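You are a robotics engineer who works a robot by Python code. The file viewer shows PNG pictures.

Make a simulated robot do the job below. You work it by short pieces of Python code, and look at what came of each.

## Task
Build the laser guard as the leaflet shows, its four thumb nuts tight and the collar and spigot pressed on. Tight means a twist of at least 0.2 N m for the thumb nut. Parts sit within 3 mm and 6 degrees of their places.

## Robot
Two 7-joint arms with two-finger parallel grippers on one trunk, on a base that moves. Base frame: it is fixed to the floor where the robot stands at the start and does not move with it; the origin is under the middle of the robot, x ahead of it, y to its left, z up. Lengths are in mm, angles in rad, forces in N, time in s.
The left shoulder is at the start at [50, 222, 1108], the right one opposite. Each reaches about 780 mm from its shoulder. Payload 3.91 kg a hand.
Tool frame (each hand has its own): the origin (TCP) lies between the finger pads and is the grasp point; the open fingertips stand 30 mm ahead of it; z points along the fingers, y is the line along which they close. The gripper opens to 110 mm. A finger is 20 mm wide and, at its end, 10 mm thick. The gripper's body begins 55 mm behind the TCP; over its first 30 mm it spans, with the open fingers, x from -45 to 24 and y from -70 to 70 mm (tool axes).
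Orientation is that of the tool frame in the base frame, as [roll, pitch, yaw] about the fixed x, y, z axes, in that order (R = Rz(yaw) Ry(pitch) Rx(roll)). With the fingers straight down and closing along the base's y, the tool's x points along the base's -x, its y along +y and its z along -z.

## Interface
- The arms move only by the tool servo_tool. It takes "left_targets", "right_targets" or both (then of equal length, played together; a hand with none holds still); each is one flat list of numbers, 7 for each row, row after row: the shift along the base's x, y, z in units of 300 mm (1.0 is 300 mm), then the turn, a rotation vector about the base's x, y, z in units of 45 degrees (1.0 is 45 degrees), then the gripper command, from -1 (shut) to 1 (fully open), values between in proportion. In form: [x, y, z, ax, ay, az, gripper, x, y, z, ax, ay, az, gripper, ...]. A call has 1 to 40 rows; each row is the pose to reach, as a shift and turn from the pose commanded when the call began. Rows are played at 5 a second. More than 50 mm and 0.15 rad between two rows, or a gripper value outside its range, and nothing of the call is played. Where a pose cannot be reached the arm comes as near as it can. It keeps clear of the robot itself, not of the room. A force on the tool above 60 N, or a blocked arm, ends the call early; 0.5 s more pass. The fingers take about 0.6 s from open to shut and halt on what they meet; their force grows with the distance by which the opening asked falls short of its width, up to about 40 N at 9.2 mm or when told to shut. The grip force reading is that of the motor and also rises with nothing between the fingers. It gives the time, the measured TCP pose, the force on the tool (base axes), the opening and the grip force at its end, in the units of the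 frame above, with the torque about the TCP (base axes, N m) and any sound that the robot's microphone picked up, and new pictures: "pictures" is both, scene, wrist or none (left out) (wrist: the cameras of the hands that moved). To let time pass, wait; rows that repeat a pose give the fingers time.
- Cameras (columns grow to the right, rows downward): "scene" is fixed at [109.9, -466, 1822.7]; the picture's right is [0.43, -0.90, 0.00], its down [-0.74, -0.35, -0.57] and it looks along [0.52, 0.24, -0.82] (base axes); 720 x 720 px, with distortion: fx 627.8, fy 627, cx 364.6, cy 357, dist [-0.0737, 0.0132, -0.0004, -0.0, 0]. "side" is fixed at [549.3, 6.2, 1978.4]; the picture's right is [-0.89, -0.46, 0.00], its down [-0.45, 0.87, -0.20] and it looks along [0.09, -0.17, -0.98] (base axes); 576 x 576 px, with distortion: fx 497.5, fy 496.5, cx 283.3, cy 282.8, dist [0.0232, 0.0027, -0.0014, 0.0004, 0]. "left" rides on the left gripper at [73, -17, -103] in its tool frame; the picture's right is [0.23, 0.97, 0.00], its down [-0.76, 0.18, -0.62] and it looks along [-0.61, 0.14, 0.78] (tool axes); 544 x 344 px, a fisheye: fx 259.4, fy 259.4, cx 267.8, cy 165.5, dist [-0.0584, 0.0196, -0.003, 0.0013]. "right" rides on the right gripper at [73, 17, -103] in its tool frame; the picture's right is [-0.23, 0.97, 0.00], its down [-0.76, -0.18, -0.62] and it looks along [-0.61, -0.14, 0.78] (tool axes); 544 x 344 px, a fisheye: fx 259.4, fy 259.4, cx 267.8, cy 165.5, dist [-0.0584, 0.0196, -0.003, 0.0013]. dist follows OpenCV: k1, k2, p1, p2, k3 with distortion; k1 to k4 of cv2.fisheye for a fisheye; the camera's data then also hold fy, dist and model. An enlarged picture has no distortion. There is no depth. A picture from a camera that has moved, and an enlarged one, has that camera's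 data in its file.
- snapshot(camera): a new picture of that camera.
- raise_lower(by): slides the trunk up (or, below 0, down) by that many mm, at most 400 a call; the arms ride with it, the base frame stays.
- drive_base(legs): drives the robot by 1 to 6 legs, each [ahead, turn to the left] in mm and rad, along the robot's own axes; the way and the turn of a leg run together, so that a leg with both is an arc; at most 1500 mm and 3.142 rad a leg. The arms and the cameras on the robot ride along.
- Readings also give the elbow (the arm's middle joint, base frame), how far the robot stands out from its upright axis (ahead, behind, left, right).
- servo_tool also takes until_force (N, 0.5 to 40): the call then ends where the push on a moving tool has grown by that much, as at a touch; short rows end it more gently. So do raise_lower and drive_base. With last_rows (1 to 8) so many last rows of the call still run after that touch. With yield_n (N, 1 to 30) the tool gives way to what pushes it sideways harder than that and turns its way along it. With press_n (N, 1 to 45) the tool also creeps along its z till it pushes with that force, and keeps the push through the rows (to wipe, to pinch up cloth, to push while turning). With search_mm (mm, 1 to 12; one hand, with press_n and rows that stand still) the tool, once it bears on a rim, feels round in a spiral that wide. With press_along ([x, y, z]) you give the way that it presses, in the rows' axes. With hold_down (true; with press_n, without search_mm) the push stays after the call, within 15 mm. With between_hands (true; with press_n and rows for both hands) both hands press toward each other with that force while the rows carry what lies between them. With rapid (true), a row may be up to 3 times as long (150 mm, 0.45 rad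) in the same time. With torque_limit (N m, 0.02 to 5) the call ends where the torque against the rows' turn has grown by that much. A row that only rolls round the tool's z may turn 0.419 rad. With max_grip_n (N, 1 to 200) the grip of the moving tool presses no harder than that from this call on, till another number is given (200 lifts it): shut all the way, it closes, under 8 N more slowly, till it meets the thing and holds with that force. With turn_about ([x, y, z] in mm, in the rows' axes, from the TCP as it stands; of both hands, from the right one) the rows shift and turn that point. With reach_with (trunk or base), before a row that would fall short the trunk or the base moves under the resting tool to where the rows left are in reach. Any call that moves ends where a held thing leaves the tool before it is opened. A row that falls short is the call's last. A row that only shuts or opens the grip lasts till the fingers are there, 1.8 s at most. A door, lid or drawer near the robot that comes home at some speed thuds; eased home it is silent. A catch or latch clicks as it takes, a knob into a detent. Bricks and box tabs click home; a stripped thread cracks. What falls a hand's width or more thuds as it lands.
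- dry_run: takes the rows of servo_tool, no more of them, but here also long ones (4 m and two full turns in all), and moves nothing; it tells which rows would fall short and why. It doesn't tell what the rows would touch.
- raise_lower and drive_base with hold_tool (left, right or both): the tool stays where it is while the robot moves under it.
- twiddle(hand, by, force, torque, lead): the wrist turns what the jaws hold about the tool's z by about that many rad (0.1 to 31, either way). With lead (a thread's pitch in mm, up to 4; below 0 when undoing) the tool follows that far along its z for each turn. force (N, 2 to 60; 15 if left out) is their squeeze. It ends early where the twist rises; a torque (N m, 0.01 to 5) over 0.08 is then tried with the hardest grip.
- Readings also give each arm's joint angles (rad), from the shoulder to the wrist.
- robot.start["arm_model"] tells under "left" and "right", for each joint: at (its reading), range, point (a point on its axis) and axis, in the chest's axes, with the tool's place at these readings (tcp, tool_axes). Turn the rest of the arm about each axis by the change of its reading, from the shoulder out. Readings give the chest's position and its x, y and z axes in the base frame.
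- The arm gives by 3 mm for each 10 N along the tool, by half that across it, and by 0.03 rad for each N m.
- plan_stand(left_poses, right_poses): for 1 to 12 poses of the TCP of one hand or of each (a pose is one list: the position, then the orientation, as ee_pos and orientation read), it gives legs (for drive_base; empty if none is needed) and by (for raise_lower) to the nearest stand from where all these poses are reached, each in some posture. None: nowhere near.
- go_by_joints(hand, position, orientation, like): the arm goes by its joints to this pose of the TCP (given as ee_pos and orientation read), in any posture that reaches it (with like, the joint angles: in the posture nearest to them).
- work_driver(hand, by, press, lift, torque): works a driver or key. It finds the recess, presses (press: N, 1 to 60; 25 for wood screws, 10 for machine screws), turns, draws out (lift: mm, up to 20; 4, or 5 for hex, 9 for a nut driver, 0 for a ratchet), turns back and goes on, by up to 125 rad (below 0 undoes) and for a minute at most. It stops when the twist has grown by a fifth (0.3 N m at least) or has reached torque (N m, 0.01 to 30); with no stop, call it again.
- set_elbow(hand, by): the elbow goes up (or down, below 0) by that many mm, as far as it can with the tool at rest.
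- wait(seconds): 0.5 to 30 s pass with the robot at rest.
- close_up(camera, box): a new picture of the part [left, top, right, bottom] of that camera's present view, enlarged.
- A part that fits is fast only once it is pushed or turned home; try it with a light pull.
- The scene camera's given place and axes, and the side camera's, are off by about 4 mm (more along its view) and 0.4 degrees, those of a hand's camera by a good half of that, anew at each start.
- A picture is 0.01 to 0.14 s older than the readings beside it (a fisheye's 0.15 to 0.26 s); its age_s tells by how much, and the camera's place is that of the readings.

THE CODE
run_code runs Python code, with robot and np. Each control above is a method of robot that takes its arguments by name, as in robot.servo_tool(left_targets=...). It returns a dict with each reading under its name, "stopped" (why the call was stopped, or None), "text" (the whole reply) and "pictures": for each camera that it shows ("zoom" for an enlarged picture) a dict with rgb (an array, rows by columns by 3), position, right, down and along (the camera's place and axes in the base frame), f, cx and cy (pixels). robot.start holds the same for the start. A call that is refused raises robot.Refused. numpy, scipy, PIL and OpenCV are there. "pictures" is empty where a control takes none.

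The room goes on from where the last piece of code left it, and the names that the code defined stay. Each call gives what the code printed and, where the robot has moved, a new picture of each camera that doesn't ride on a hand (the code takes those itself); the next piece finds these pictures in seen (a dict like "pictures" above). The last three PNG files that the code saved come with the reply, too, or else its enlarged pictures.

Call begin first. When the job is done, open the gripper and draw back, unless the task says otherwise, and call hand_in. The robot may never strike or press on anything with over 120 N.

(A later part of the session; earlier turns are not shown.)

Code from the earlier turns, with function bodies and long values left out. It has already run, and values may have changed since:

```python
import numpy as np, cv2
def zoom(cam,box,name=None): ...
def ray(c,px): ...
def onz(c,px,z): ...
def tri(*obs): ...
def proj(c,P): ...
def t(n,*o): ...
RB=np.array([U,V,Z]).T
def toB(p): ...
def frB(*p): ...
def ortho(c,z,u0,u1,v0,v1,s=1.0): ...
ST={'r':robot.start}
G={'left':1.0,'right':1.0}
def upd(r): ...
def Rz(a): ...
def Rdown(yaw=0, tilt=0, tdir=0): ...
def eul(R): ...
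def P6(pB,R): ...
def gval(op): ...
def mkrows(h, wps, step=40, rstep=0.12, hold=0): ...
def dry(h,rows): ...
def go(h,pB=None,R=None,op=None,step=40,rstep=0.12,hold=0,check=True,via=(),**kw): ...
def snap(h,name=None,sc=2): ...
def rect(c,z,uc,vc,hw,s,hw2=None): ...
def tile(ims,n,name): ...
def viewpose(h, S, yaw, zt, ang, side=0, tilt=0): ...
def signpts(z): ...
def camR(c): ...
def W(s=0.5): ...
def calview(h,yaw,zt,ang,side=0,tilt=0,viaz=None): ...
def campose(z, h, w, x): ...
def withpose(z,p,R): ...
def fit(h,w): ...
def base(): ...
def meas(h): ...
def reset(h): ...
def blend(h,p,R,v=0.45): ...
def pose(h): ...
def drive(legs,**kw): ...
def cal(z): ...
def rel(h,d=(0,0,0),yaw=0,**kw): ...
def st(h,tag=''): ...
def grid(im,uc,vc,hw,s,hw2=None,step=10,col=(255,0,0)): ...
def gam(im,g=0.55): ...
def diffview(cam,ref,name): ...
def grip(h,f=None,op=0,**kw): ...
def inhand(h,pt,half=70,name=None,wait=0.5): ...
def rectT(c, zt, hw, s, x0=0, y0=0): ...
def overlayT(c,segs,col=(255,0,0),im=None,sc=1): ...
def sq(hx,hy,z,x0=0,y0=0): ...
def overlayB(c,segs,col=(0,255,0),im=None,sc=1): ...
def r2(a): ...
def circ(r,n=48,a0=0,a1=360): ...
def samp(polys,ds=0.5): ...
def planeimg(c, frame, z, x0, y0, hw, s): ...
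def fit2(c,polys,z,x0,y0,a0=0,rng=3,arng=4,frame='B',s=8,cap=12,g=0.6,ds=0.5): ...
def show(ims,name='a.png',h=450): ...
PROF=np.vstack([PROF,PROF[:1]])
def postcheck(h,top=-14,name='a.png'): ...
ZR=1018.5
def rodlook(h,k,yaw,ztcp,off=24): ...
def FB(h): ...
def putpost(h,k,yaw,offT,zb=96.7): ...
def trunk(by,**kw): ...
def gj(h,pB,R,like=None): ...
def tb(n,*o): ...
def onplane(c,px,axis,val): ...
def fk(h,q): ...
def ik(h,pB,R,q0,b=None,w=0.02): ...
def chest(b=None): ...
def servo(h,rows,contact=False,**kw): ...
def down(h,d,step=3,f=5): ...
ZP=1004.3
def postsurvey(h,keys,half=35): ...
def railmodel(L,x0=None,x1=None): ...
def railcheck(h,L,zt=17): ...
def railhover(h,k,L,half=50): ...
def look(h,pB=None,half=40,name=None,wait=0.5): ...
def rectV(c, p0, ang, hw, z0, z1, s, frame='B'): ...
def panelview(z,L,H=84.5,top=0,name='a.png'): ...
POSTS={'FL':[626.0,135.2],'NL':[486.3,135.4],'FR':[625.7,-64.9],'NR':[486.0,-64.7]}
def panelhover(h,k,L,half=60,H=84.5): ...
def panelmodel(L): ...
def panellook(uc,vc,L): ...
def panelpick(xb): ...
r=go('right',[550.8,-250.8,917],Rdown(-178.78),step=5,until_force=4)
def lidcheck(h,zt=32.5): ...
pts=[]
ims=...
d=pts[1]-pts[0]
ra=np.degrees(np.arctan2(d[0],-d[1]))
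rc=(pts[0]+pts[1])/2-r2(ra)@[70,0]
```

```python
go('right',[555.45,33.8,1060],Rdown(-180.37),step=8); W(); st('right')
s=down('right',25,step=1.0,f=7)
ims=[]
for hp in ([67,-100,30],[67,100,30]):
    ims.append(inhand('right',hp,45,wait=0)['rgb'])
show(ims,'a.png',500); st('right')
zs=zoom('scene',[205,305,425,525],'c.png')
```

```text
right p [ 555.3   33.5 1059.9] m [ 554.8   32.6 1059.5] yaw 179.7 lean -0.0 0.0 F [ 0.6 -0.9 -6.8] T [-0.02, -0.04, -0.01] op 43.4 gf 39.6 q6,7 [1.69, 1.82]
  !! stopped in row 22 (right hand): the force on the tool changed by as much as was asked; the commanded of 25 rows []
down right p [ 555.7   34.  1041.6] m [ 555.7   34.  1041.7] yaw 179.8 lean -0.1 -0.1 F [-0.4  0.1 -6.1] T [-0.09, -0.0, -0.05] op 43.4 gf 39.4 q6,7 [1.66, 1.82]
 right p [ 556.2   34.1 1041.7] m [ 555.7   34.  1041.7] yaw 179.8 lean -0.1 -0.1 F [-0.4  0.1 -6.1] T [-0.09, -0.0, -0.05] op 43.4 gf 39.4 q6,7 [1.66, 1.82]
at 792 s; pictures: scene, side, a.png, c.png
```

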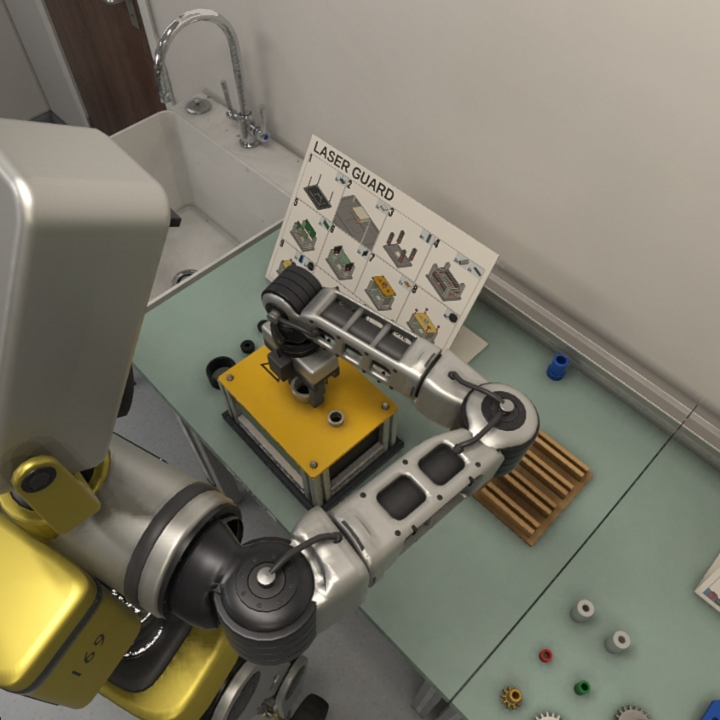

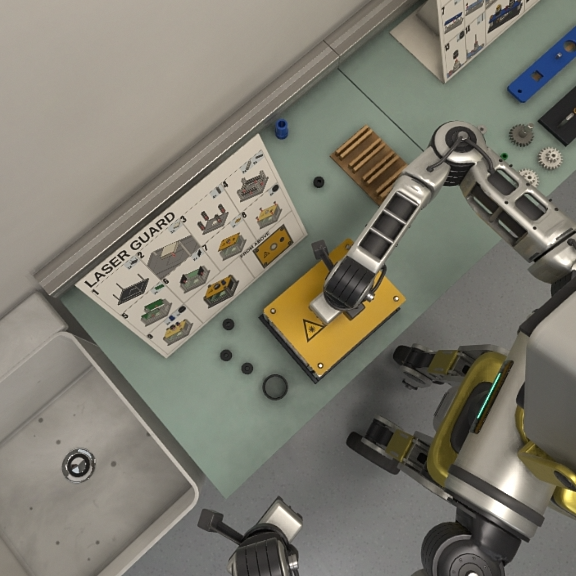

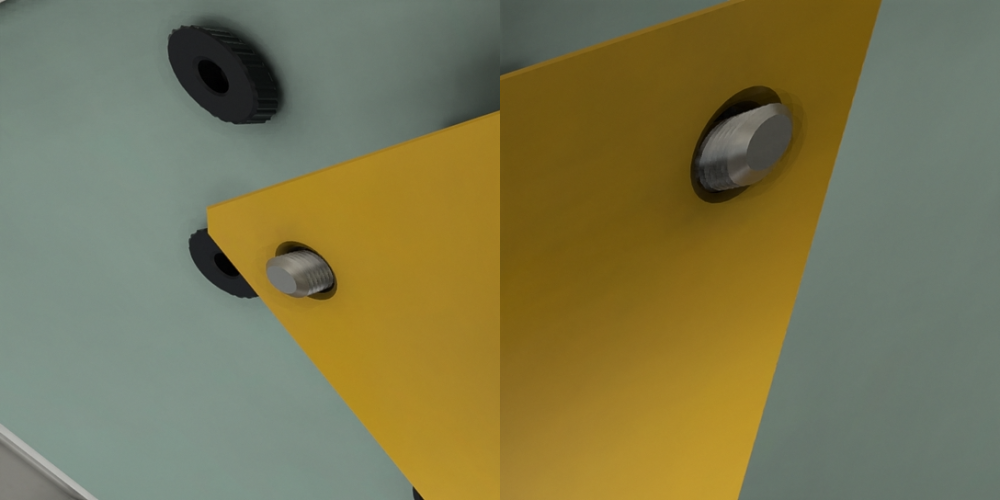

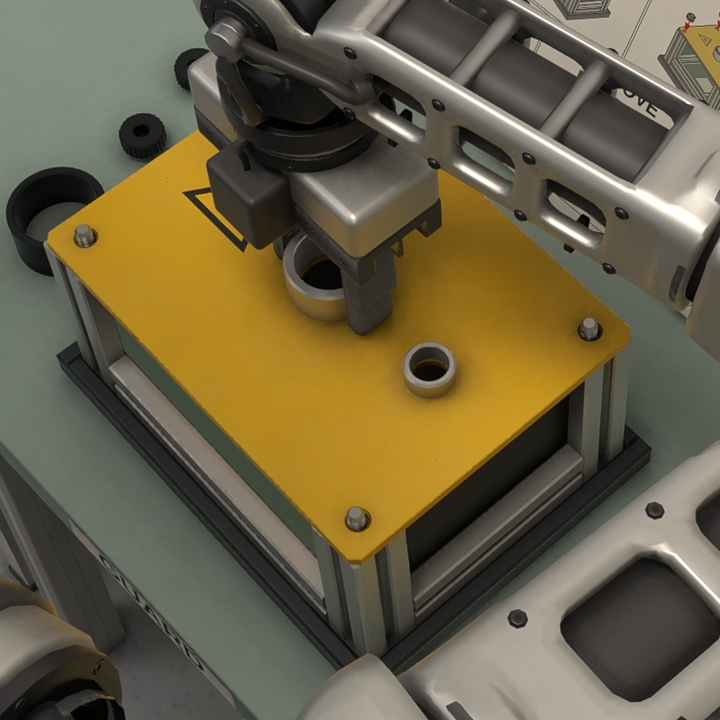

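```python
rel('right',[0,0,-1.3],contact=True); W(); st('right')
grip('right',op=60); rel('right',[0,0,35],step=10); rel('right',[0,0,50],step=25)
go('right',[790,-165,1070],Rdown(-180),via=[([650,-165,1120],None)],op=44,step=30)
go('right',[803,-153.5,965],Rdown(-180),step=15)
z=look('right',[803.5,-153.5,890],30); st('right')
for zz in (890.7,892.2,893.7):
    x,s_,v=fit2(z,[circ(11),circ(4.6)],zz,803.5,-153.5,arng=0,rng=3,s=14,g=0.4); print(zz,x,s_)
x,s_,v=fit2(z,[circ(11),circ(4.6)],892.2,803.5,-153.5,arng=0,rng=3,s=14,g=0.4)
show([gam(z['rgb'],0.5),v],'a.png',700)
```

```text
right p [ 556.2   34.1 1040.4] m [ 555.6   34.3 1041.6] yaw 179.8 lean -0.1 -0.1 F [ 0.6 -1.8  0.8] T [-0.11, -0.01, -0.04] op 43.4 gf 39.9 q6,7 [1.66, 1.82]
 right p [ 802.7 -152.9  964.5] m [ 801.9 -153.6  963.5] yaw 180.0 lean 0.1 0.1 F [ 0.3 -0.8  0.2] T [0.0, 0.04, -0.01] op 44.3 gf 0.1 q6,7 [1.47, 0.78]
890.7 [ 801.8 -152.2    0. ] 0.5031680269384194
892.2 [ 800.7 -155.8    0. ] 0.5266908784189696
893.7 [ 801.4 -155.8    0. ] 0.5269270727672085
at 802 s; pictures: scene, side, a.png
```

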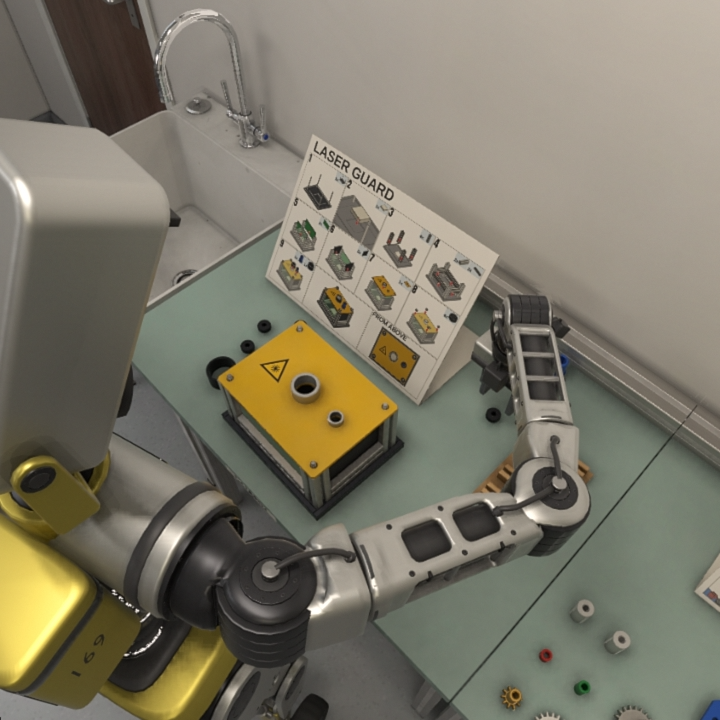

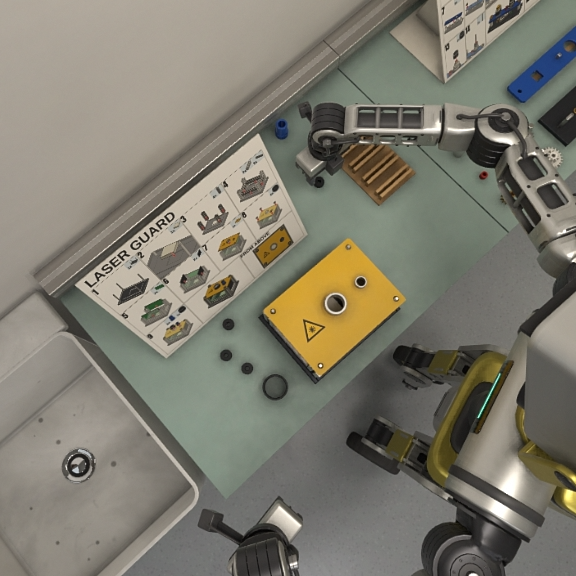

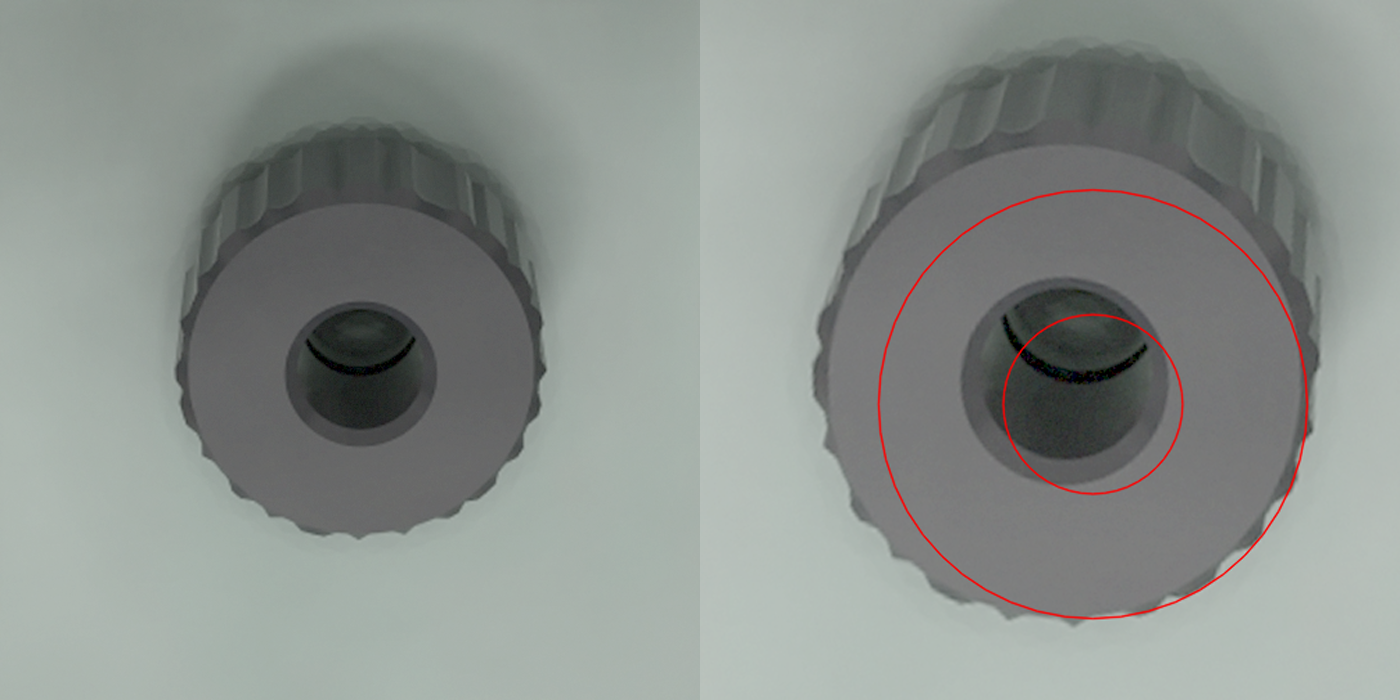

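```python
NUT=[circ(12.0),circ(5.3)]; ZN=894.2
x,s_,v=fit2(z,NUT,ZN,803,-154,arng=0,rng=3,s=14,g=0.4); print(x,s_)
def nutpick(h,x,yaw):
    r=go(h,[x[0],x[1],913.2],Rdown(yaw),step=5,until_force=4); st(h); assert not r['stopped']
    grip(h,25); W(); st(h,'grip')
    rel(h,[0,0,20],step=7); rel(h,[0,0,150],step=30)
def nutcheck(h,zt=19,name='a.png'):
    z=inhand(h,[0,0,zt],45)
    res=[(fit2(z,NUT,zz,0,0,arng=0,rng=3,s=14,g=0.4,frame='T'),zz) for zz in (zt-1.5,zt,zt+1.5)]
    for (x,s_,v),zz in res: print('   ',zz,x[:2],'%.2f'%s_)
    (x,s_,v),zz=res[1]; show([gam(z['rgb'],0.5),v],name,500); return x[:2]
nutpick('right',x,-180)
noff=nutcheck('right')
```

```text
[ 802.7 -154.5    0. ] 1.4496147417637602
 right p [ 802.4 -154.3  913.5] m [ 801.8 -154.   914.3] yaw 180.0 lean 0.0 0.1 F [-0.3 -0.   0.2] T [-0.01, 0.02, -0.03] op 44.3 gf 0.0 q6,7 [1.35, 0.75]
grip right p [ 802.4 -154.3  913.5] m [ 801.8 -153.9  914.3] yaw 180.0 lean 0.0 0.1 F [-0.2 -0.1 -0.5] T [0.0, 0.02, -0.03] op 24.9 gf 23.3 q6,7 [1.35, 0.75]
    17.5 [0.8 0.4] 1.18
    19 [0.  0.2] 1.48
    20.5 [-0.8 -0. ] 1.43
at 810 s; pictures: scene, side, a.png
```

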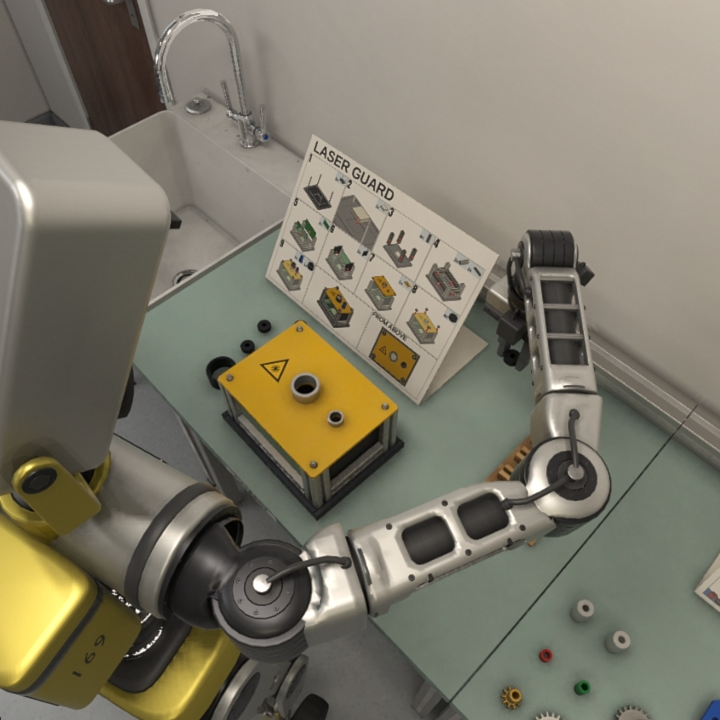

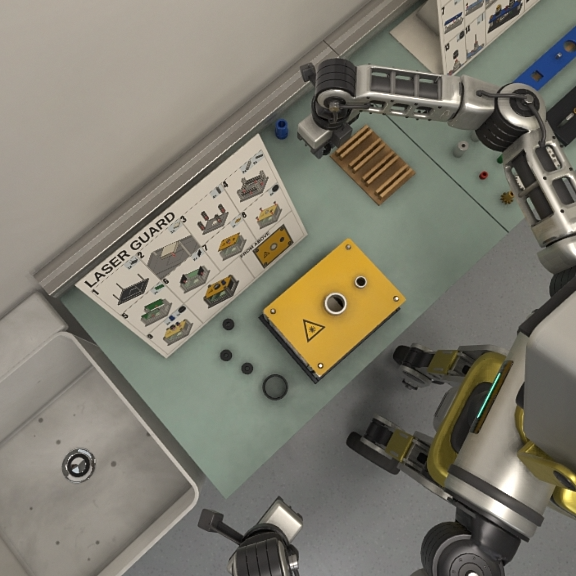

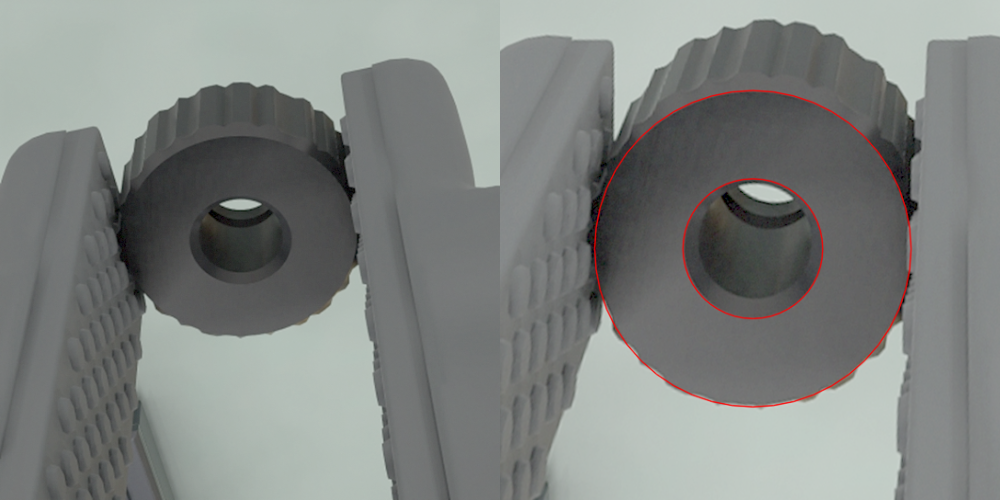

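```python
ZR=1018.0
RODS={'FL':[626.5,134.3],'NL':[486.5,134.6],'FR':[626.2,-65.6],'NR':[486.2,-65.3]}
def nutput(h,k,yaw,off):
    xr,z,v=rodlook(h,k,yaw,1060,22)
    assert np.linalg.norm(xr-RODS[k])<2.5
    Rb=RB.T@Rdown(yaw); tgt=xr-(Rb@np.r_[off,0])[:2]
    go(h,list(tgt)+[1056],Rdown(yaw),step=8); W(); st(h)
    s=down(h,14,step=0.7,f=4)
    z2=inhand(h,[5,0,28],50,wait=0); st(h)
    show([v,gam(z2['rgb'],0.6)],'a.png',600); return xr
go('right',[640,-70,1100],Rdown(-60),via=[([700,-140,1100],Rdown(-130))],step=30); go('right',[641,-50,1075],Rdown(45)); st('right')
xr=nutput('right','FR',45,[-0.2,0.2])
```

```text
right p [ 640.8  -50.4 1074.9] m [ 640.6  -50.9 1074.7] yaw 44.9 lean 0.0 0.1 F [-0.   0.3 -0.9] T [-0.02, 0.01, -0.02] op 24.9 gf 23.7 q6,7 [1.71, -2.46]
rod FR [625.2 -66.5] score 1.40 was [626.2, -65.6]
 right p [ 625.1  -66.7 1055.8] m [ 624.7  -66.3 1055.2] yaw 45.0 lean 0.0 -0.1 F [0.2 0.2 0.3] T [0.01, 0.01, -0.03] op 24.9 gf 23.8 q6,7 [1.68, -2.43]
  !! stopped in row 14 (right hand): the force on the tool changed by as much as was asked; the commanded of 20 rows []
down right p [ 624.7  -67.7 1050.2] m [ 625.   -67.5 1050.2] yaw 45.0 lean 0.0 -0.3 F [-1.7  0.3 -0.6] T [0.02, 0.07, -0.02] op 24.9 gf 23.9 q6,7 [1.67, -2.43]
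 right p [ 625.1  -67.4 1050.9] m [ 625.   -67.5 1050.2] yaw 45.0 lean 0.1 -0.2 F [-1.7  0.3 -0.6] T [0.02, 0.07, -0.02] op 24.9 gf 23.9 q6,7 [1.67, -2.43]
at 824 s; pictures: scene, side, a.png
```

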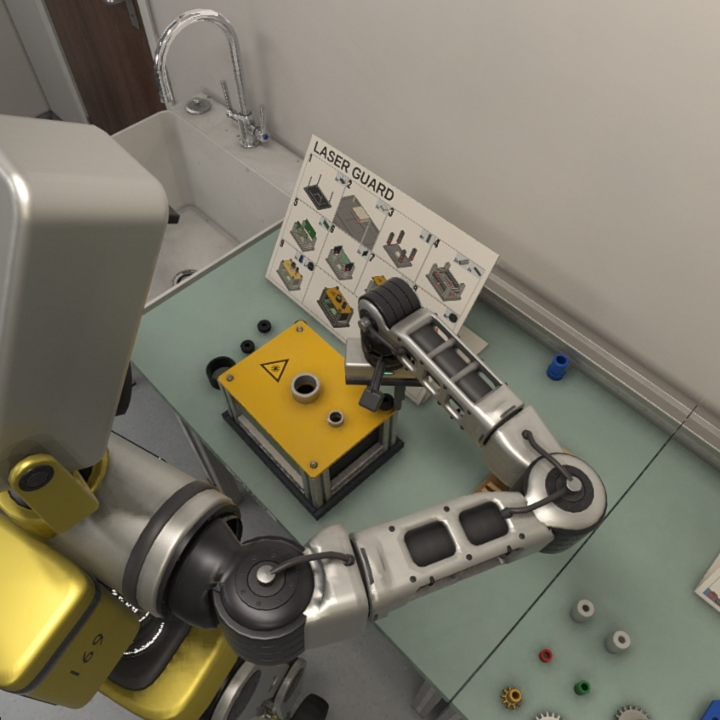

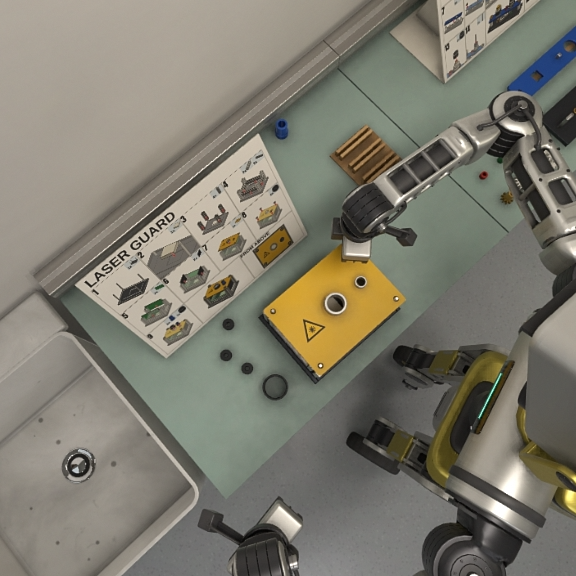

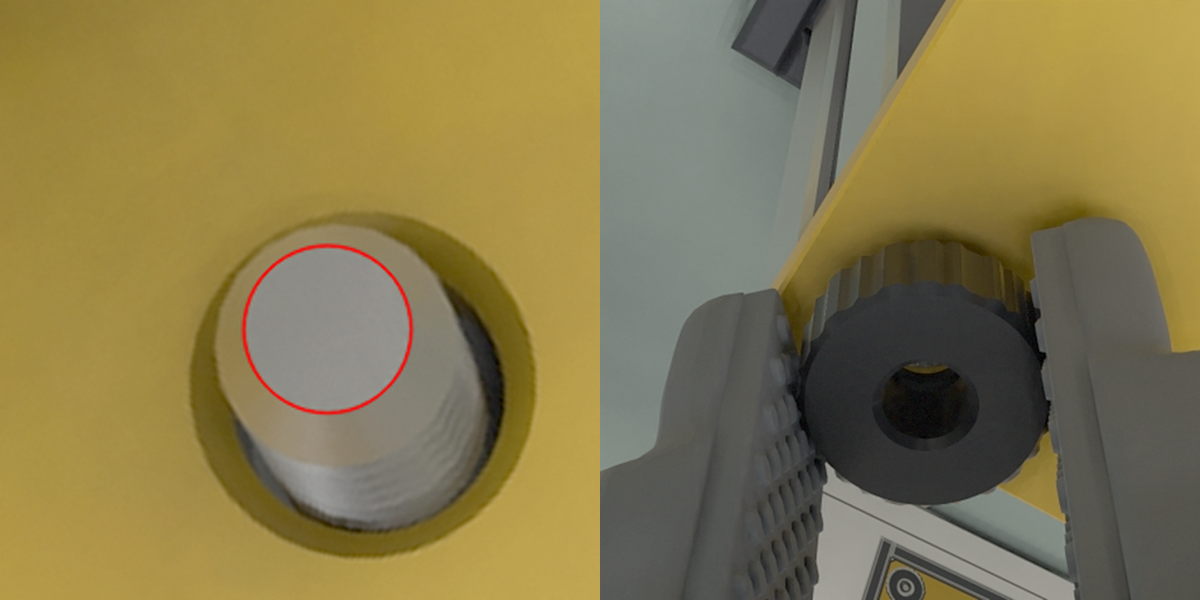

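```python
def roll(h,ang,step=0.14,dz=0,**kw):
    n=int(np.ceil(abs(ang)/step)); ax=pose(h)[1][:,2]
    ax=np.array([0,0,-1.])
    rows=[list(ax*dz*i/n/300)+list(ax*ang*i/n/(np.pi/4))+[G[h]] for i in range(1,n+1)]
    d=dry(h,rows)
    if not d['text'].startswith('every'): raise RuntimeError(d['text'])
    r=servo(h,rows,contact=True,**kw); return r
r=roll('right',2.4,press_n=5,torque_limit=0.15); st('right'); W(); st('right')
if not r['stopped']:
    r=roll('right',2.4,press_n=5,torque_limit=0.15); st('right'); W(); st('right')
z2=inhand('right',[5,0,28],50,wait=0); st('right'); zs=zoom('scene',[355,375,415,435])
show([gam(z2['rgb'],0.6),gam(zs['rgb'],0.7)],'a.png',600)
```

```text
right p [ 624.9  -65.8 1048.8] m [ 624.9  -65.8 1048.8] yaw -92.4 lean -0.0 0.3 F [-0.5  2.2  4.5] T [-0.04, 0.05, 0.02] op 24.9 gf 22.9 q6,7 [1.72, -0.04]
 right p [ 624.9  -65.8 1048.8] m [ 624.9  -65.8 1048.7] yaw -92.4 lean -0.0 0.3 F [-0.   1.7  4.7] T [-0.0, 0.03, -0.02] op 24.9 gf 23.5 q6,7 [1.72, -0.04]
 right p [ 625.6  -65.5 1047.4] m [ 625.6  -65.5 1047.4] yaw 129.9 lean 0.2 0.1 F [-1.4 -0.6  3.9] T [-0.04, 0.06, 0.04] op 24.9 gf 23.8 q6,7 [1.79, 2.35]
 right p [ 625.6  -65.5 1047.4] m [ 625.6  -65.5 1047.4] yaw 129.9 lean 0.2 0.1 F [-0.4 -0.6  3.8] T [-0.01, 0.04, 0.04] op 24.9 gf 23.9 q6,7 [1.79, 2.35]
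 right p [ 625.8  -66.2 1048.7] m [ 625.6  -65.5 1047.4] yaw 129.8 lean 0.2 0.1 F [-0.4 -0.6  3.8] T [-0.01, 0.04, 0.04] op 24.9 gf 23.9 q6,7 [1.79, 2.35]
at 833 s; pictures: scene, side, a.png
```

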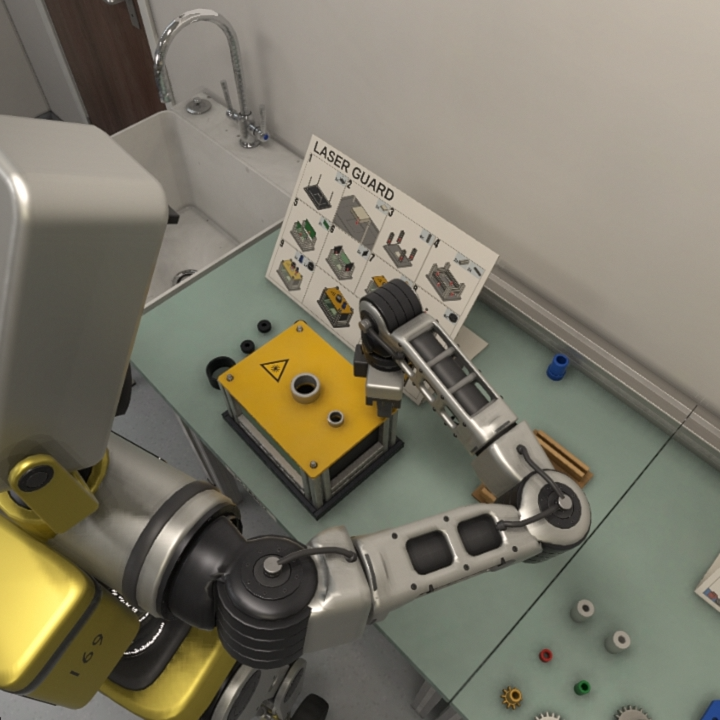

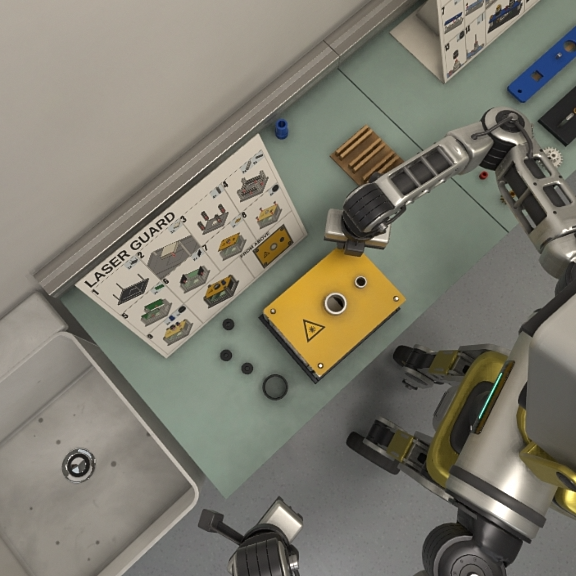

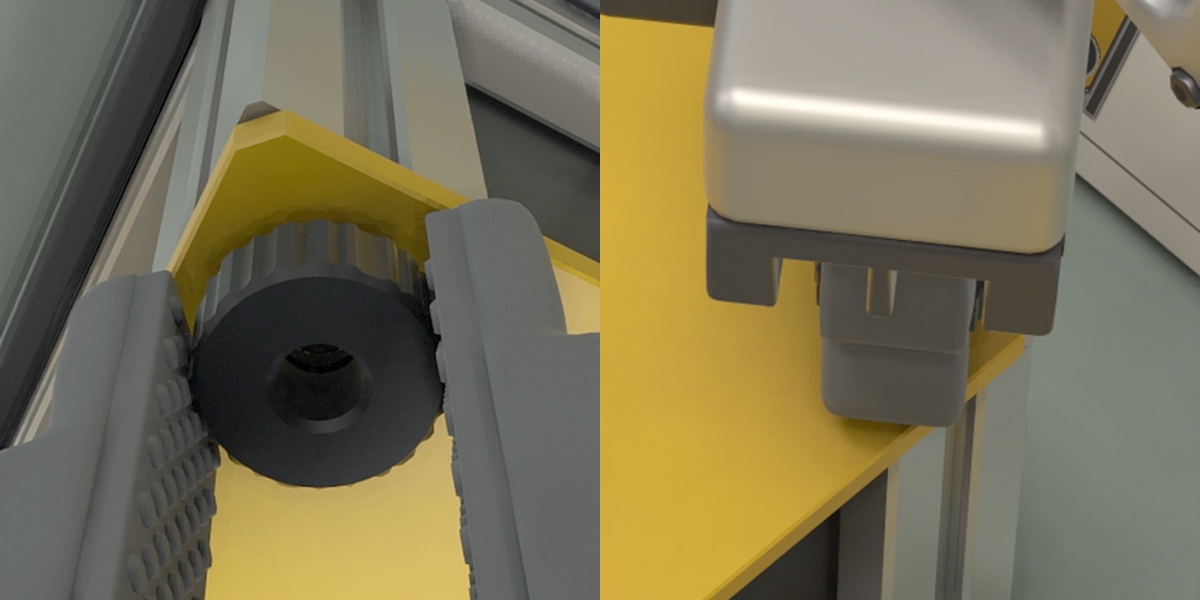

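```python
rel('right',[0,0,1.3],contact=True); W(); st('right')
rel('right',[0,0,1.0],contact=True); W(); st('right')
rel('right',[0,0,0.5],contact=True); W(); st('right')
```

```text
right p [ 625.8  -66.2 1050. ] m [ 625.6  -65.5 1047.4] yaw 129.8 lean 0.2 0.1 F [ 0.1 -0.1  3.2] T [-0.01, 0.02, 0.0] op 24.9 gf 23.7 q6,7 [1.79, 2.35]
 right p [ 625.8  -66.2 1051. ] m [ 625.6  -65.5 1047.4] yaw 129.8 lean 0.2 0.1 F [-0.8 -1.2  5.1] T [-0.03, 0.01, 0.04] op 24.9 gf 24.5 q6,7 [1.79, 2.35]
 right p [ 625.8  -66.2 1051.5] m [ 625.6  -65.5 1047.4] yaw 129.8 lean 0.2 0.1 F [-0.5 -0.4  3. ] T [-0.08, 0.03, -0.07] op 24.9 gf 23.6 q6,7 [1.79, 2.35]
at 837 s; pictures: scene, side
```

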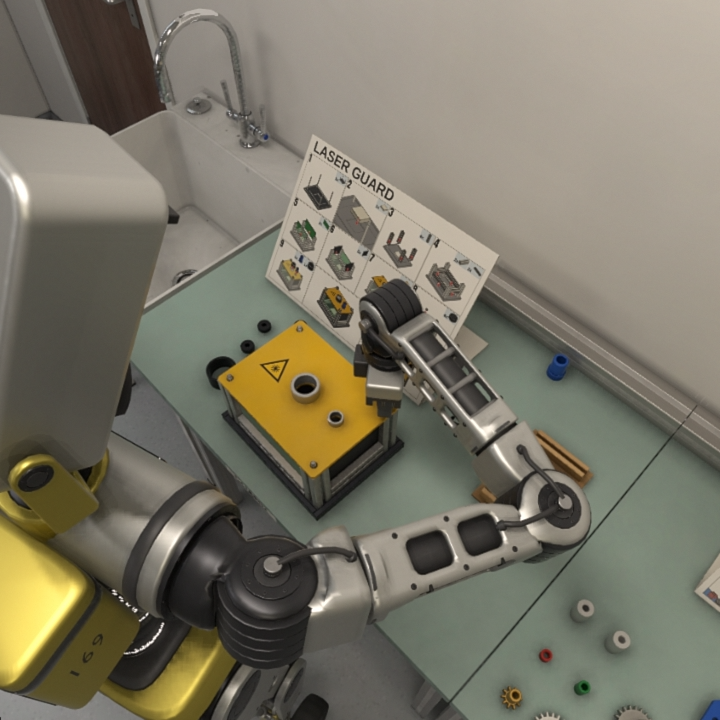

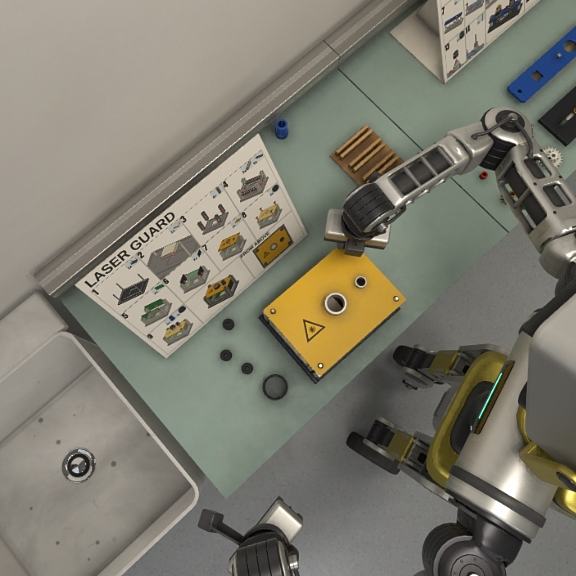

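```python
reset('right')
r=rel('right',[0,0,5],step=0.5,contact=True,until_force=8); print(r['text']); W(); st('right')
```

```text
!! stopped in row 10 (right hand): the force on the tool changed by as much as was asked; the commanded of 10 rows []
clock: 839.4
left_ee_pos: [469.4, 213.8, 1138.5]
left_orientation: [-3.142, 0.0, -0.22]
left_ft_force: [0.0, -1.0, -0.3]
left_ft_torque: [-0.01, 0.01, 0.02]
left_opening: 46.3
left_gripper_force: 0.0
left_joint angles: [1.482, 1.543, -1.133, 2.288, -1.337, 1.833, 0.611]
left_elbow: [267.6, 403.4, 1251.5]
right_ee_pos: [556.5, -293.1, 1047.4]
right_orientation: [-3.137, 0.0, -1.253]
right_ft_force: [-0.5, 0.2, -3.9]
right_ft_torque: [0.0, 0.02, -0.01]
right_opening: 24.9
right_gripper_force: 23.4
right_joint angles: [1.253, 0.754, -1.201, 1.969, -1.733, 1.789, 2.351]
right_elbow: [407.3, -534.7, 1179.1]
right joints allow a turn about the tool's z of: [0.698, -5.236]
trunk travel left (down, up): [-485.0, -2.0]
robot x, y, heading: [163.0, -109.1, -0.058]
stands out: [464.0, 293.0, 582.0, 480.0]
chest position: [163.1, -109.0, 1244.0]
chest axes: [[0.9984, -0.056, -0.0002], [0.056, 0.9984, 0.0001], [0.0002, -0.0001, 1.0]]
stops so far: 1
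stopped in row 10 (right hand): the force on the tool changed by as much as was asked; the commanded pose now lies on the row's line, as far along as the tool got
 right p [ 625.6  -65.5 1047.4] m [ 625.6  -65.4 1047.4] yaw 130.0 lean 0.2 0.2 F [-1.2  0.5 -8.8] T [0.02, -0.0, 0.0] op 24.9 gf 23.8 q6,7 [1.79, 2.35]
at 840 s; pictures: scene, side
```

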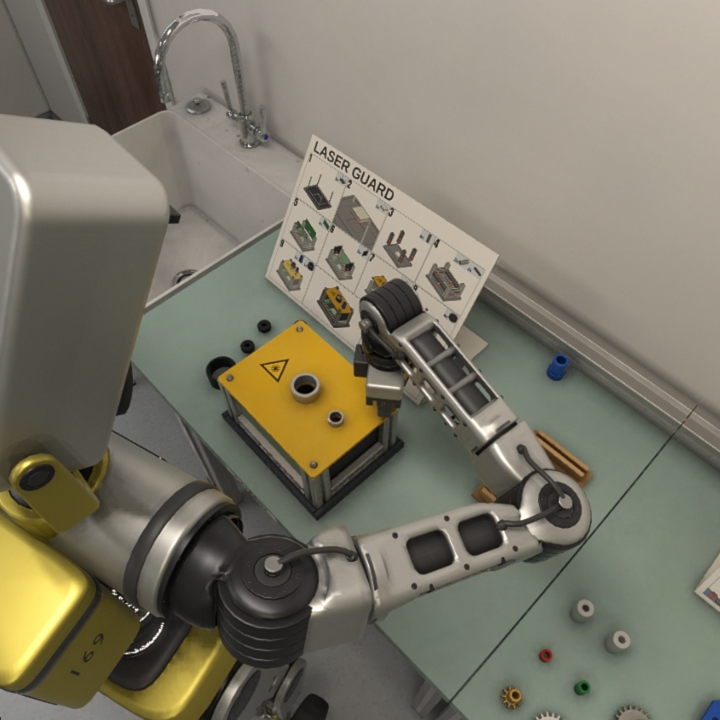

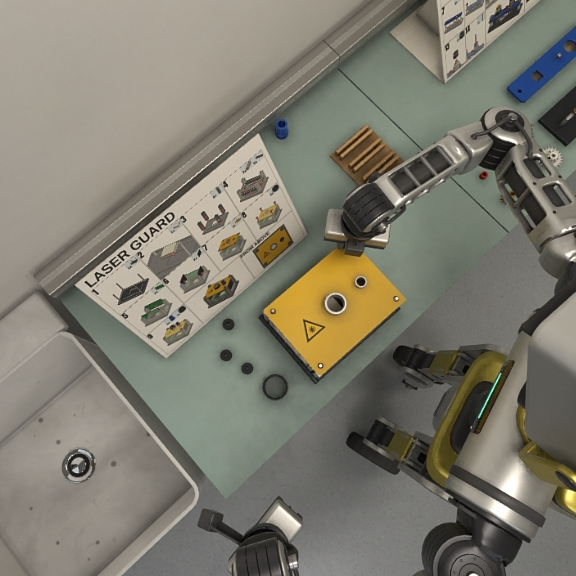

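```python
rel('right',[0,0,-2.6],step=0.5,contact=True); W(); st('right')
def twid(h,by,**kw):
    r=upd(robot.twiddle(hand=h,by=by,**kw))
    print([l for l in r['text'].split('\n') if not any(l.startswith(k) for k in ('clock','left_','right_','trunk travel','robot x','stands out','chest ','left joints allow','right joints allow','stops so far'))])
    W(); reset(h); G[h]=gval(ST['r'][h+'_opening']); st(h); return r
r=twid('right',6.28,force=15,torque=0.07,lead=1.25)
noff=nutcheck('right',19.3); st('right')
```

```text
right p [ 625.6  -65.5 1044.8] m [ 625.6  -65.4 1047.4] yaw 130.0 lean 0.2 0.2 F [-0.1 -0.1 -0.2] T [-0.03, 0.01, 0.01] op 24.9 gf 23.4 q6,7 [1.79, 2.35]
['fingers rolled: 6.283', 'strokes: 3']
 right p [ 626.2  -65.4 1051.6] m [ 626.2  -65.4 1051.6] yaw 130.0 lean 0.1 -0.2 F [-0.1  0.4  0.3] T [-0.0, 0.01, -0.01] op 39.0 gf 0.0 q6,7 [1.89, 2.34]
    17.8 [3.6 0.9] 0.67
    19.3 [3.  0.6] 0.75
    20.8 [2.9 1.1] 1.00
 right p [ 626.3  -65.7 1052.3] m [ 626.2  -65.4 1051.7] yaw 130.0 lean 0.1 -0.1 F [ 0.2 -0.9 -0.3] T [0.06, 0.01, 0.01] op 39.0 gf 0.0 q6,7 [1.89, 2.34]
at 869 s; pictures: scene, side, a.png
```

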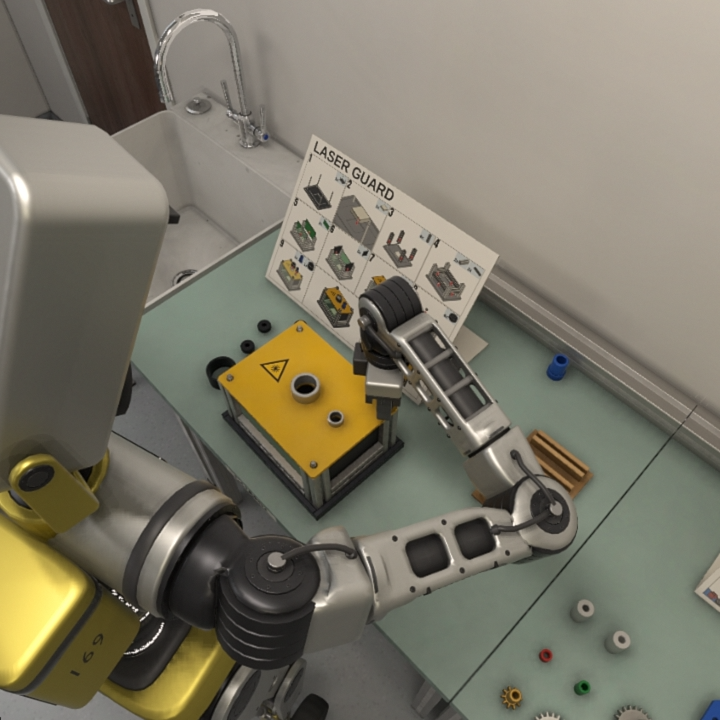

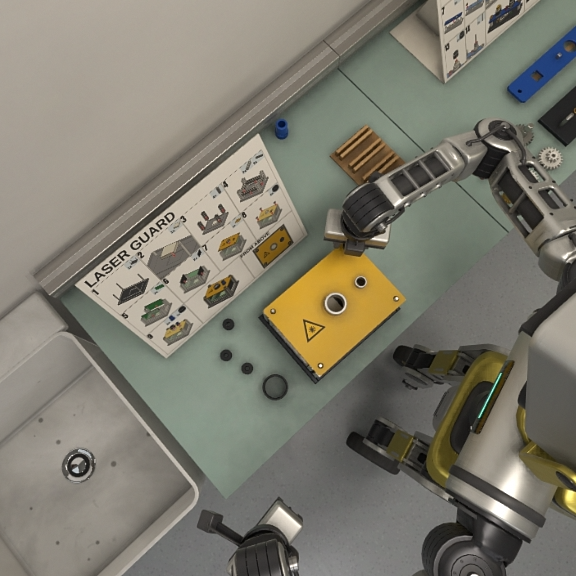

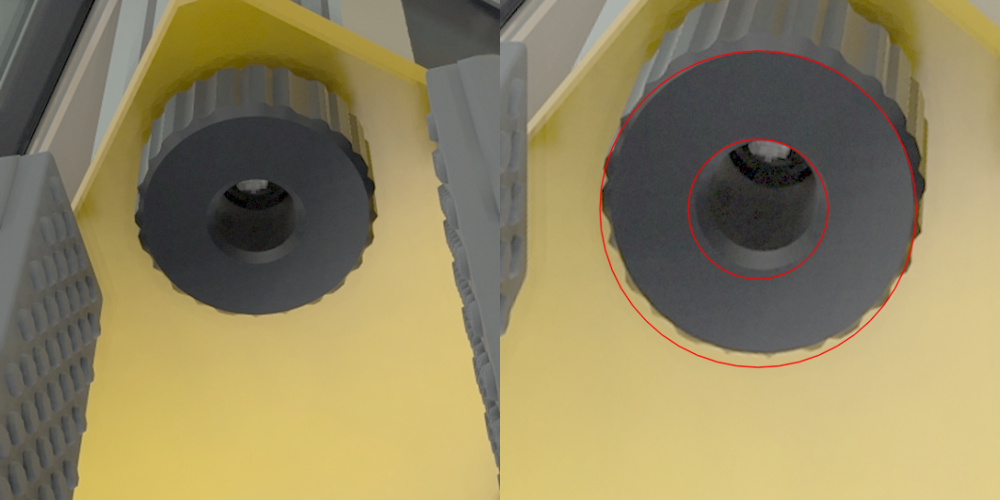

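```python
print(ST['r']['chest position'],ST['r']['trunk travel left (down, up)'])
def nutz(h,k,name='a.png',z0=1026):
    z=look(h,RODS[k]+[z0],45); out=[]
    xb=(RB.T@z['tR'])[:2,0]
    for zz in np.arange(z0-5,z0+5.1,1.0):
        g=toB(onz(z,proj(z,frB(RODS[k]+[z0])),zz))
        x,s_,v=fit2(z,NUT,zz,g[0],g[1],arng=0,rng=3,s=12,g=0.4); out.append((zz,x[:2],s_,v))
    e=[abs((o[1]-RODS[k])@xb) for o in out]; o=out[int(np.argmin(e))]; b=max(out,key=lambda o:o[2])
    zi=o[0]-((o[1]-RODS[k])@xb)/(np.linalg.norm(toB(z['position'])[:2]-RODS[k])/(z['position'][2]-o[0]))
    print('nut top by position %.1f'%zi,o[1],'%.2f'%o[2],'| by size',b[0],b[1],'%.2f'%b[2]); show([gam(z['rgb'],0.5),o[3]],name,500); return zi
RODS['FR']=[625.8,-65.8]
zi=nutz('right','FR')
go('right',RODS['FR']+[zi+19.3],None,step=3); W(); st('right')
r=twid('right',6.28,force=15,torque=0.07,lead=1.5)
zi=nutz('right','FR'); st('right'); print(ST['r']['chest position'])
```

```text
[163.0, -108.9, 1243.8] [-485.0, -3.0]
nut top by position 1026.5 [625.9 -65.4] 1.02 | by size 1028.0 [626.6 -66.5] 1.44
 right p [ 625.3  -65.9 1045.5] m [ 624.1  -66.1 1044.8] yaw 130.0 lean 0.1 -0.1 F [ 0.3 -0.2  0.2] T [0.02, -0.02, -0.01] op 39.0 gf 0.1 q6,7 [1.81, 2.35]
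['fingers rolled: 6.283', 'strokes: 3']
 right p [ 625.6  -65.7 1047.6] m [ 625.6  -65.7 1047.6] yaw 129.9 lean -0.2 -0.2 F [-0.1 -0.  -0.3] T [0.01, 0.01, 0.02] op 39.0 gf 0.0 q6,7 [1.89, 2.33]
nut top by position 1024.2 [625.7 -65.7] 1.12 | by size 1026.0 [626.2 -66.8] 1.42
 right p [ 625.9  -65.8 1048.4] m [ 625.6  -65.7 1047.6] yaw 129.9 lean -0.2 -0.2 F [ 0.4 -0.7 -0.2] T [-0.02, 0.02, 0.01] op 39.0 gf 0.0 q6,7 [1.89, 2.33]
[163.0, -108.9, 1243.5]
at 900 s; pictures: scene, side, a.png
```

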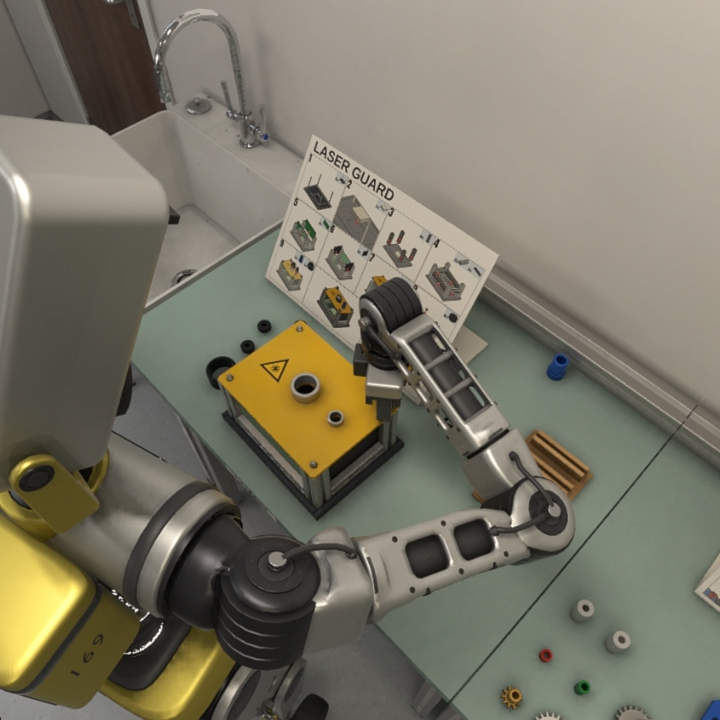

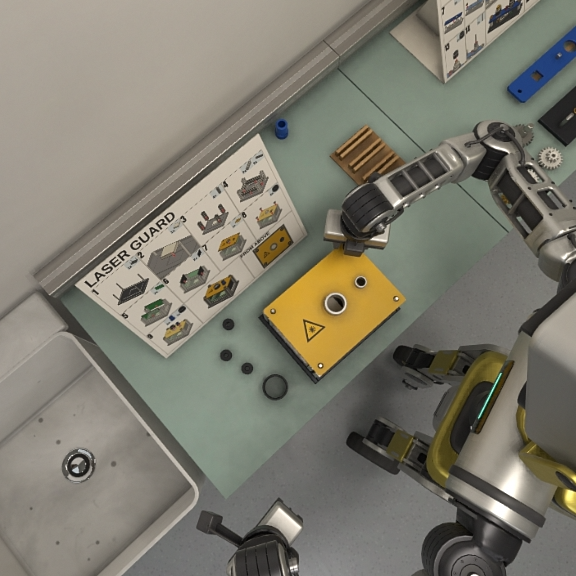

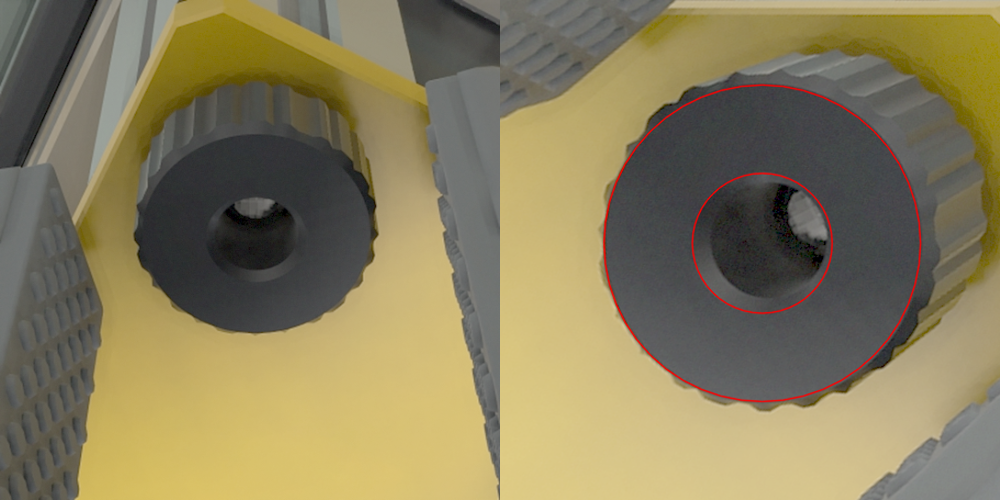

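```python
import inspect
st('right'); st('left')
```

```text
 right p [ 625.9  -65.8 1048.4] m [ 625.6  -65.7 1047.6] yaw 129.9 lean -0.2 -0.2 F [ 0.4 -0.7 -0.2] T [-0.02, 0.02, 0.01] op 39.0 gf 0.0 q6,7 [1.89, 2.33]
 left p [ 356.2  372.9 1138.5] m [ 356.5  372.9 1148.2] yaw -170.8 lean 0.0 -0.0 F [ 0.1 -0.3 -0.7] T [0.01, -0.02, -0.02] op 46.3 gf 0.0 q6,7 [1.87, 0.62]
at 900 s; pictures: none, as the robot has not moved
```

```python
r=go('right',RODS['FR']+[1043.8],None,step=2,until_force=5); W(); st('right')
r=twid('right',9.0,force=15,torque=0.32,lead=2)
print(r['text'])
zi=nutz('right','FR',z0=1024)
```

```text
right p [ 625.6  -65.9 1044. ] m [ 625.1  -66.1 1044.5] yaw 129.9 lean -0.2 -0.2 F [-1.2 -0.  -0.3] T [-0.04, -0.01, 0.03] op 39.0 gf 0.1 q6,7 [1.82, 2.34]
['fingers rolled: 9.006', 'strokes: 4']
 right p [ 625.2  -66.5 1046.5] m [ 625.2  -66.5 1046.5] yaw 153.7 lean -0.0 -0.0 F [ 0.3 -0.2 -1. ] T [-0.01, -0.01, 0.03] op 39.1 gf 0.1 q6,7 [1.87, 1.92]
clock: 940.0
left_ee_pos: [469.4, 213.3, 1152.6]
left_orientation: [-3.142, 0.0, -0.22]
left_ft_force: [-0.4, -0.6, 0.2]
left_mean force: [-0.06, 0.07, 0.07]
left_ft_torque: [0.0, -0.01, 0.0]
left_opening: 46.3
left_gripper_force: 0.0
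left_joint angles: [1.51, 1.524, -1.1, 2.269, -1.3, 1.883, 0.623]
left_elbow: [273.6, 405.0, 1250.2]
right_ee_pos: [555.8, -293.9, 1046.5]
right_orientation: [3.141, 0.0, -0.839]
right_ft_force: [0.6, 0.7, 0.3]
right_mean force: [-0.04, -0.09, 0.13]
right_ft_torque: [-0.01, -0.02, 0.04]
right_opening: 39.1
right_gripper_force: 0.0
right_joint angles: [1.161, 0.719, -1.087, 1.965, -1.785, 1.869, 1.922]
right_elbow: [406.9, -529.3, 1156.4]
trunk travel left (down, up): [-484.0, -2.0]
robot x, y, heading: [163.0, -109.1, -0.058]
stands out: [465.0, 293.0, 582.0, 474.0]
chest position: [162.9, -108.4, 1241.9]
chest axes: [[0.9984, -0.056, 0.0], [0.056, 0.9984, 0.0], [0.0, 0.0, 1.0]]
stops so far: 1
fingers rolled: 9.006
strokes: 4
nut top by position 1023.6 [626. -66.] 1.31 | by size 1025.0 [626.4 -66.4] 1.43
at 941 s; pictures: scene, side, a.png
```

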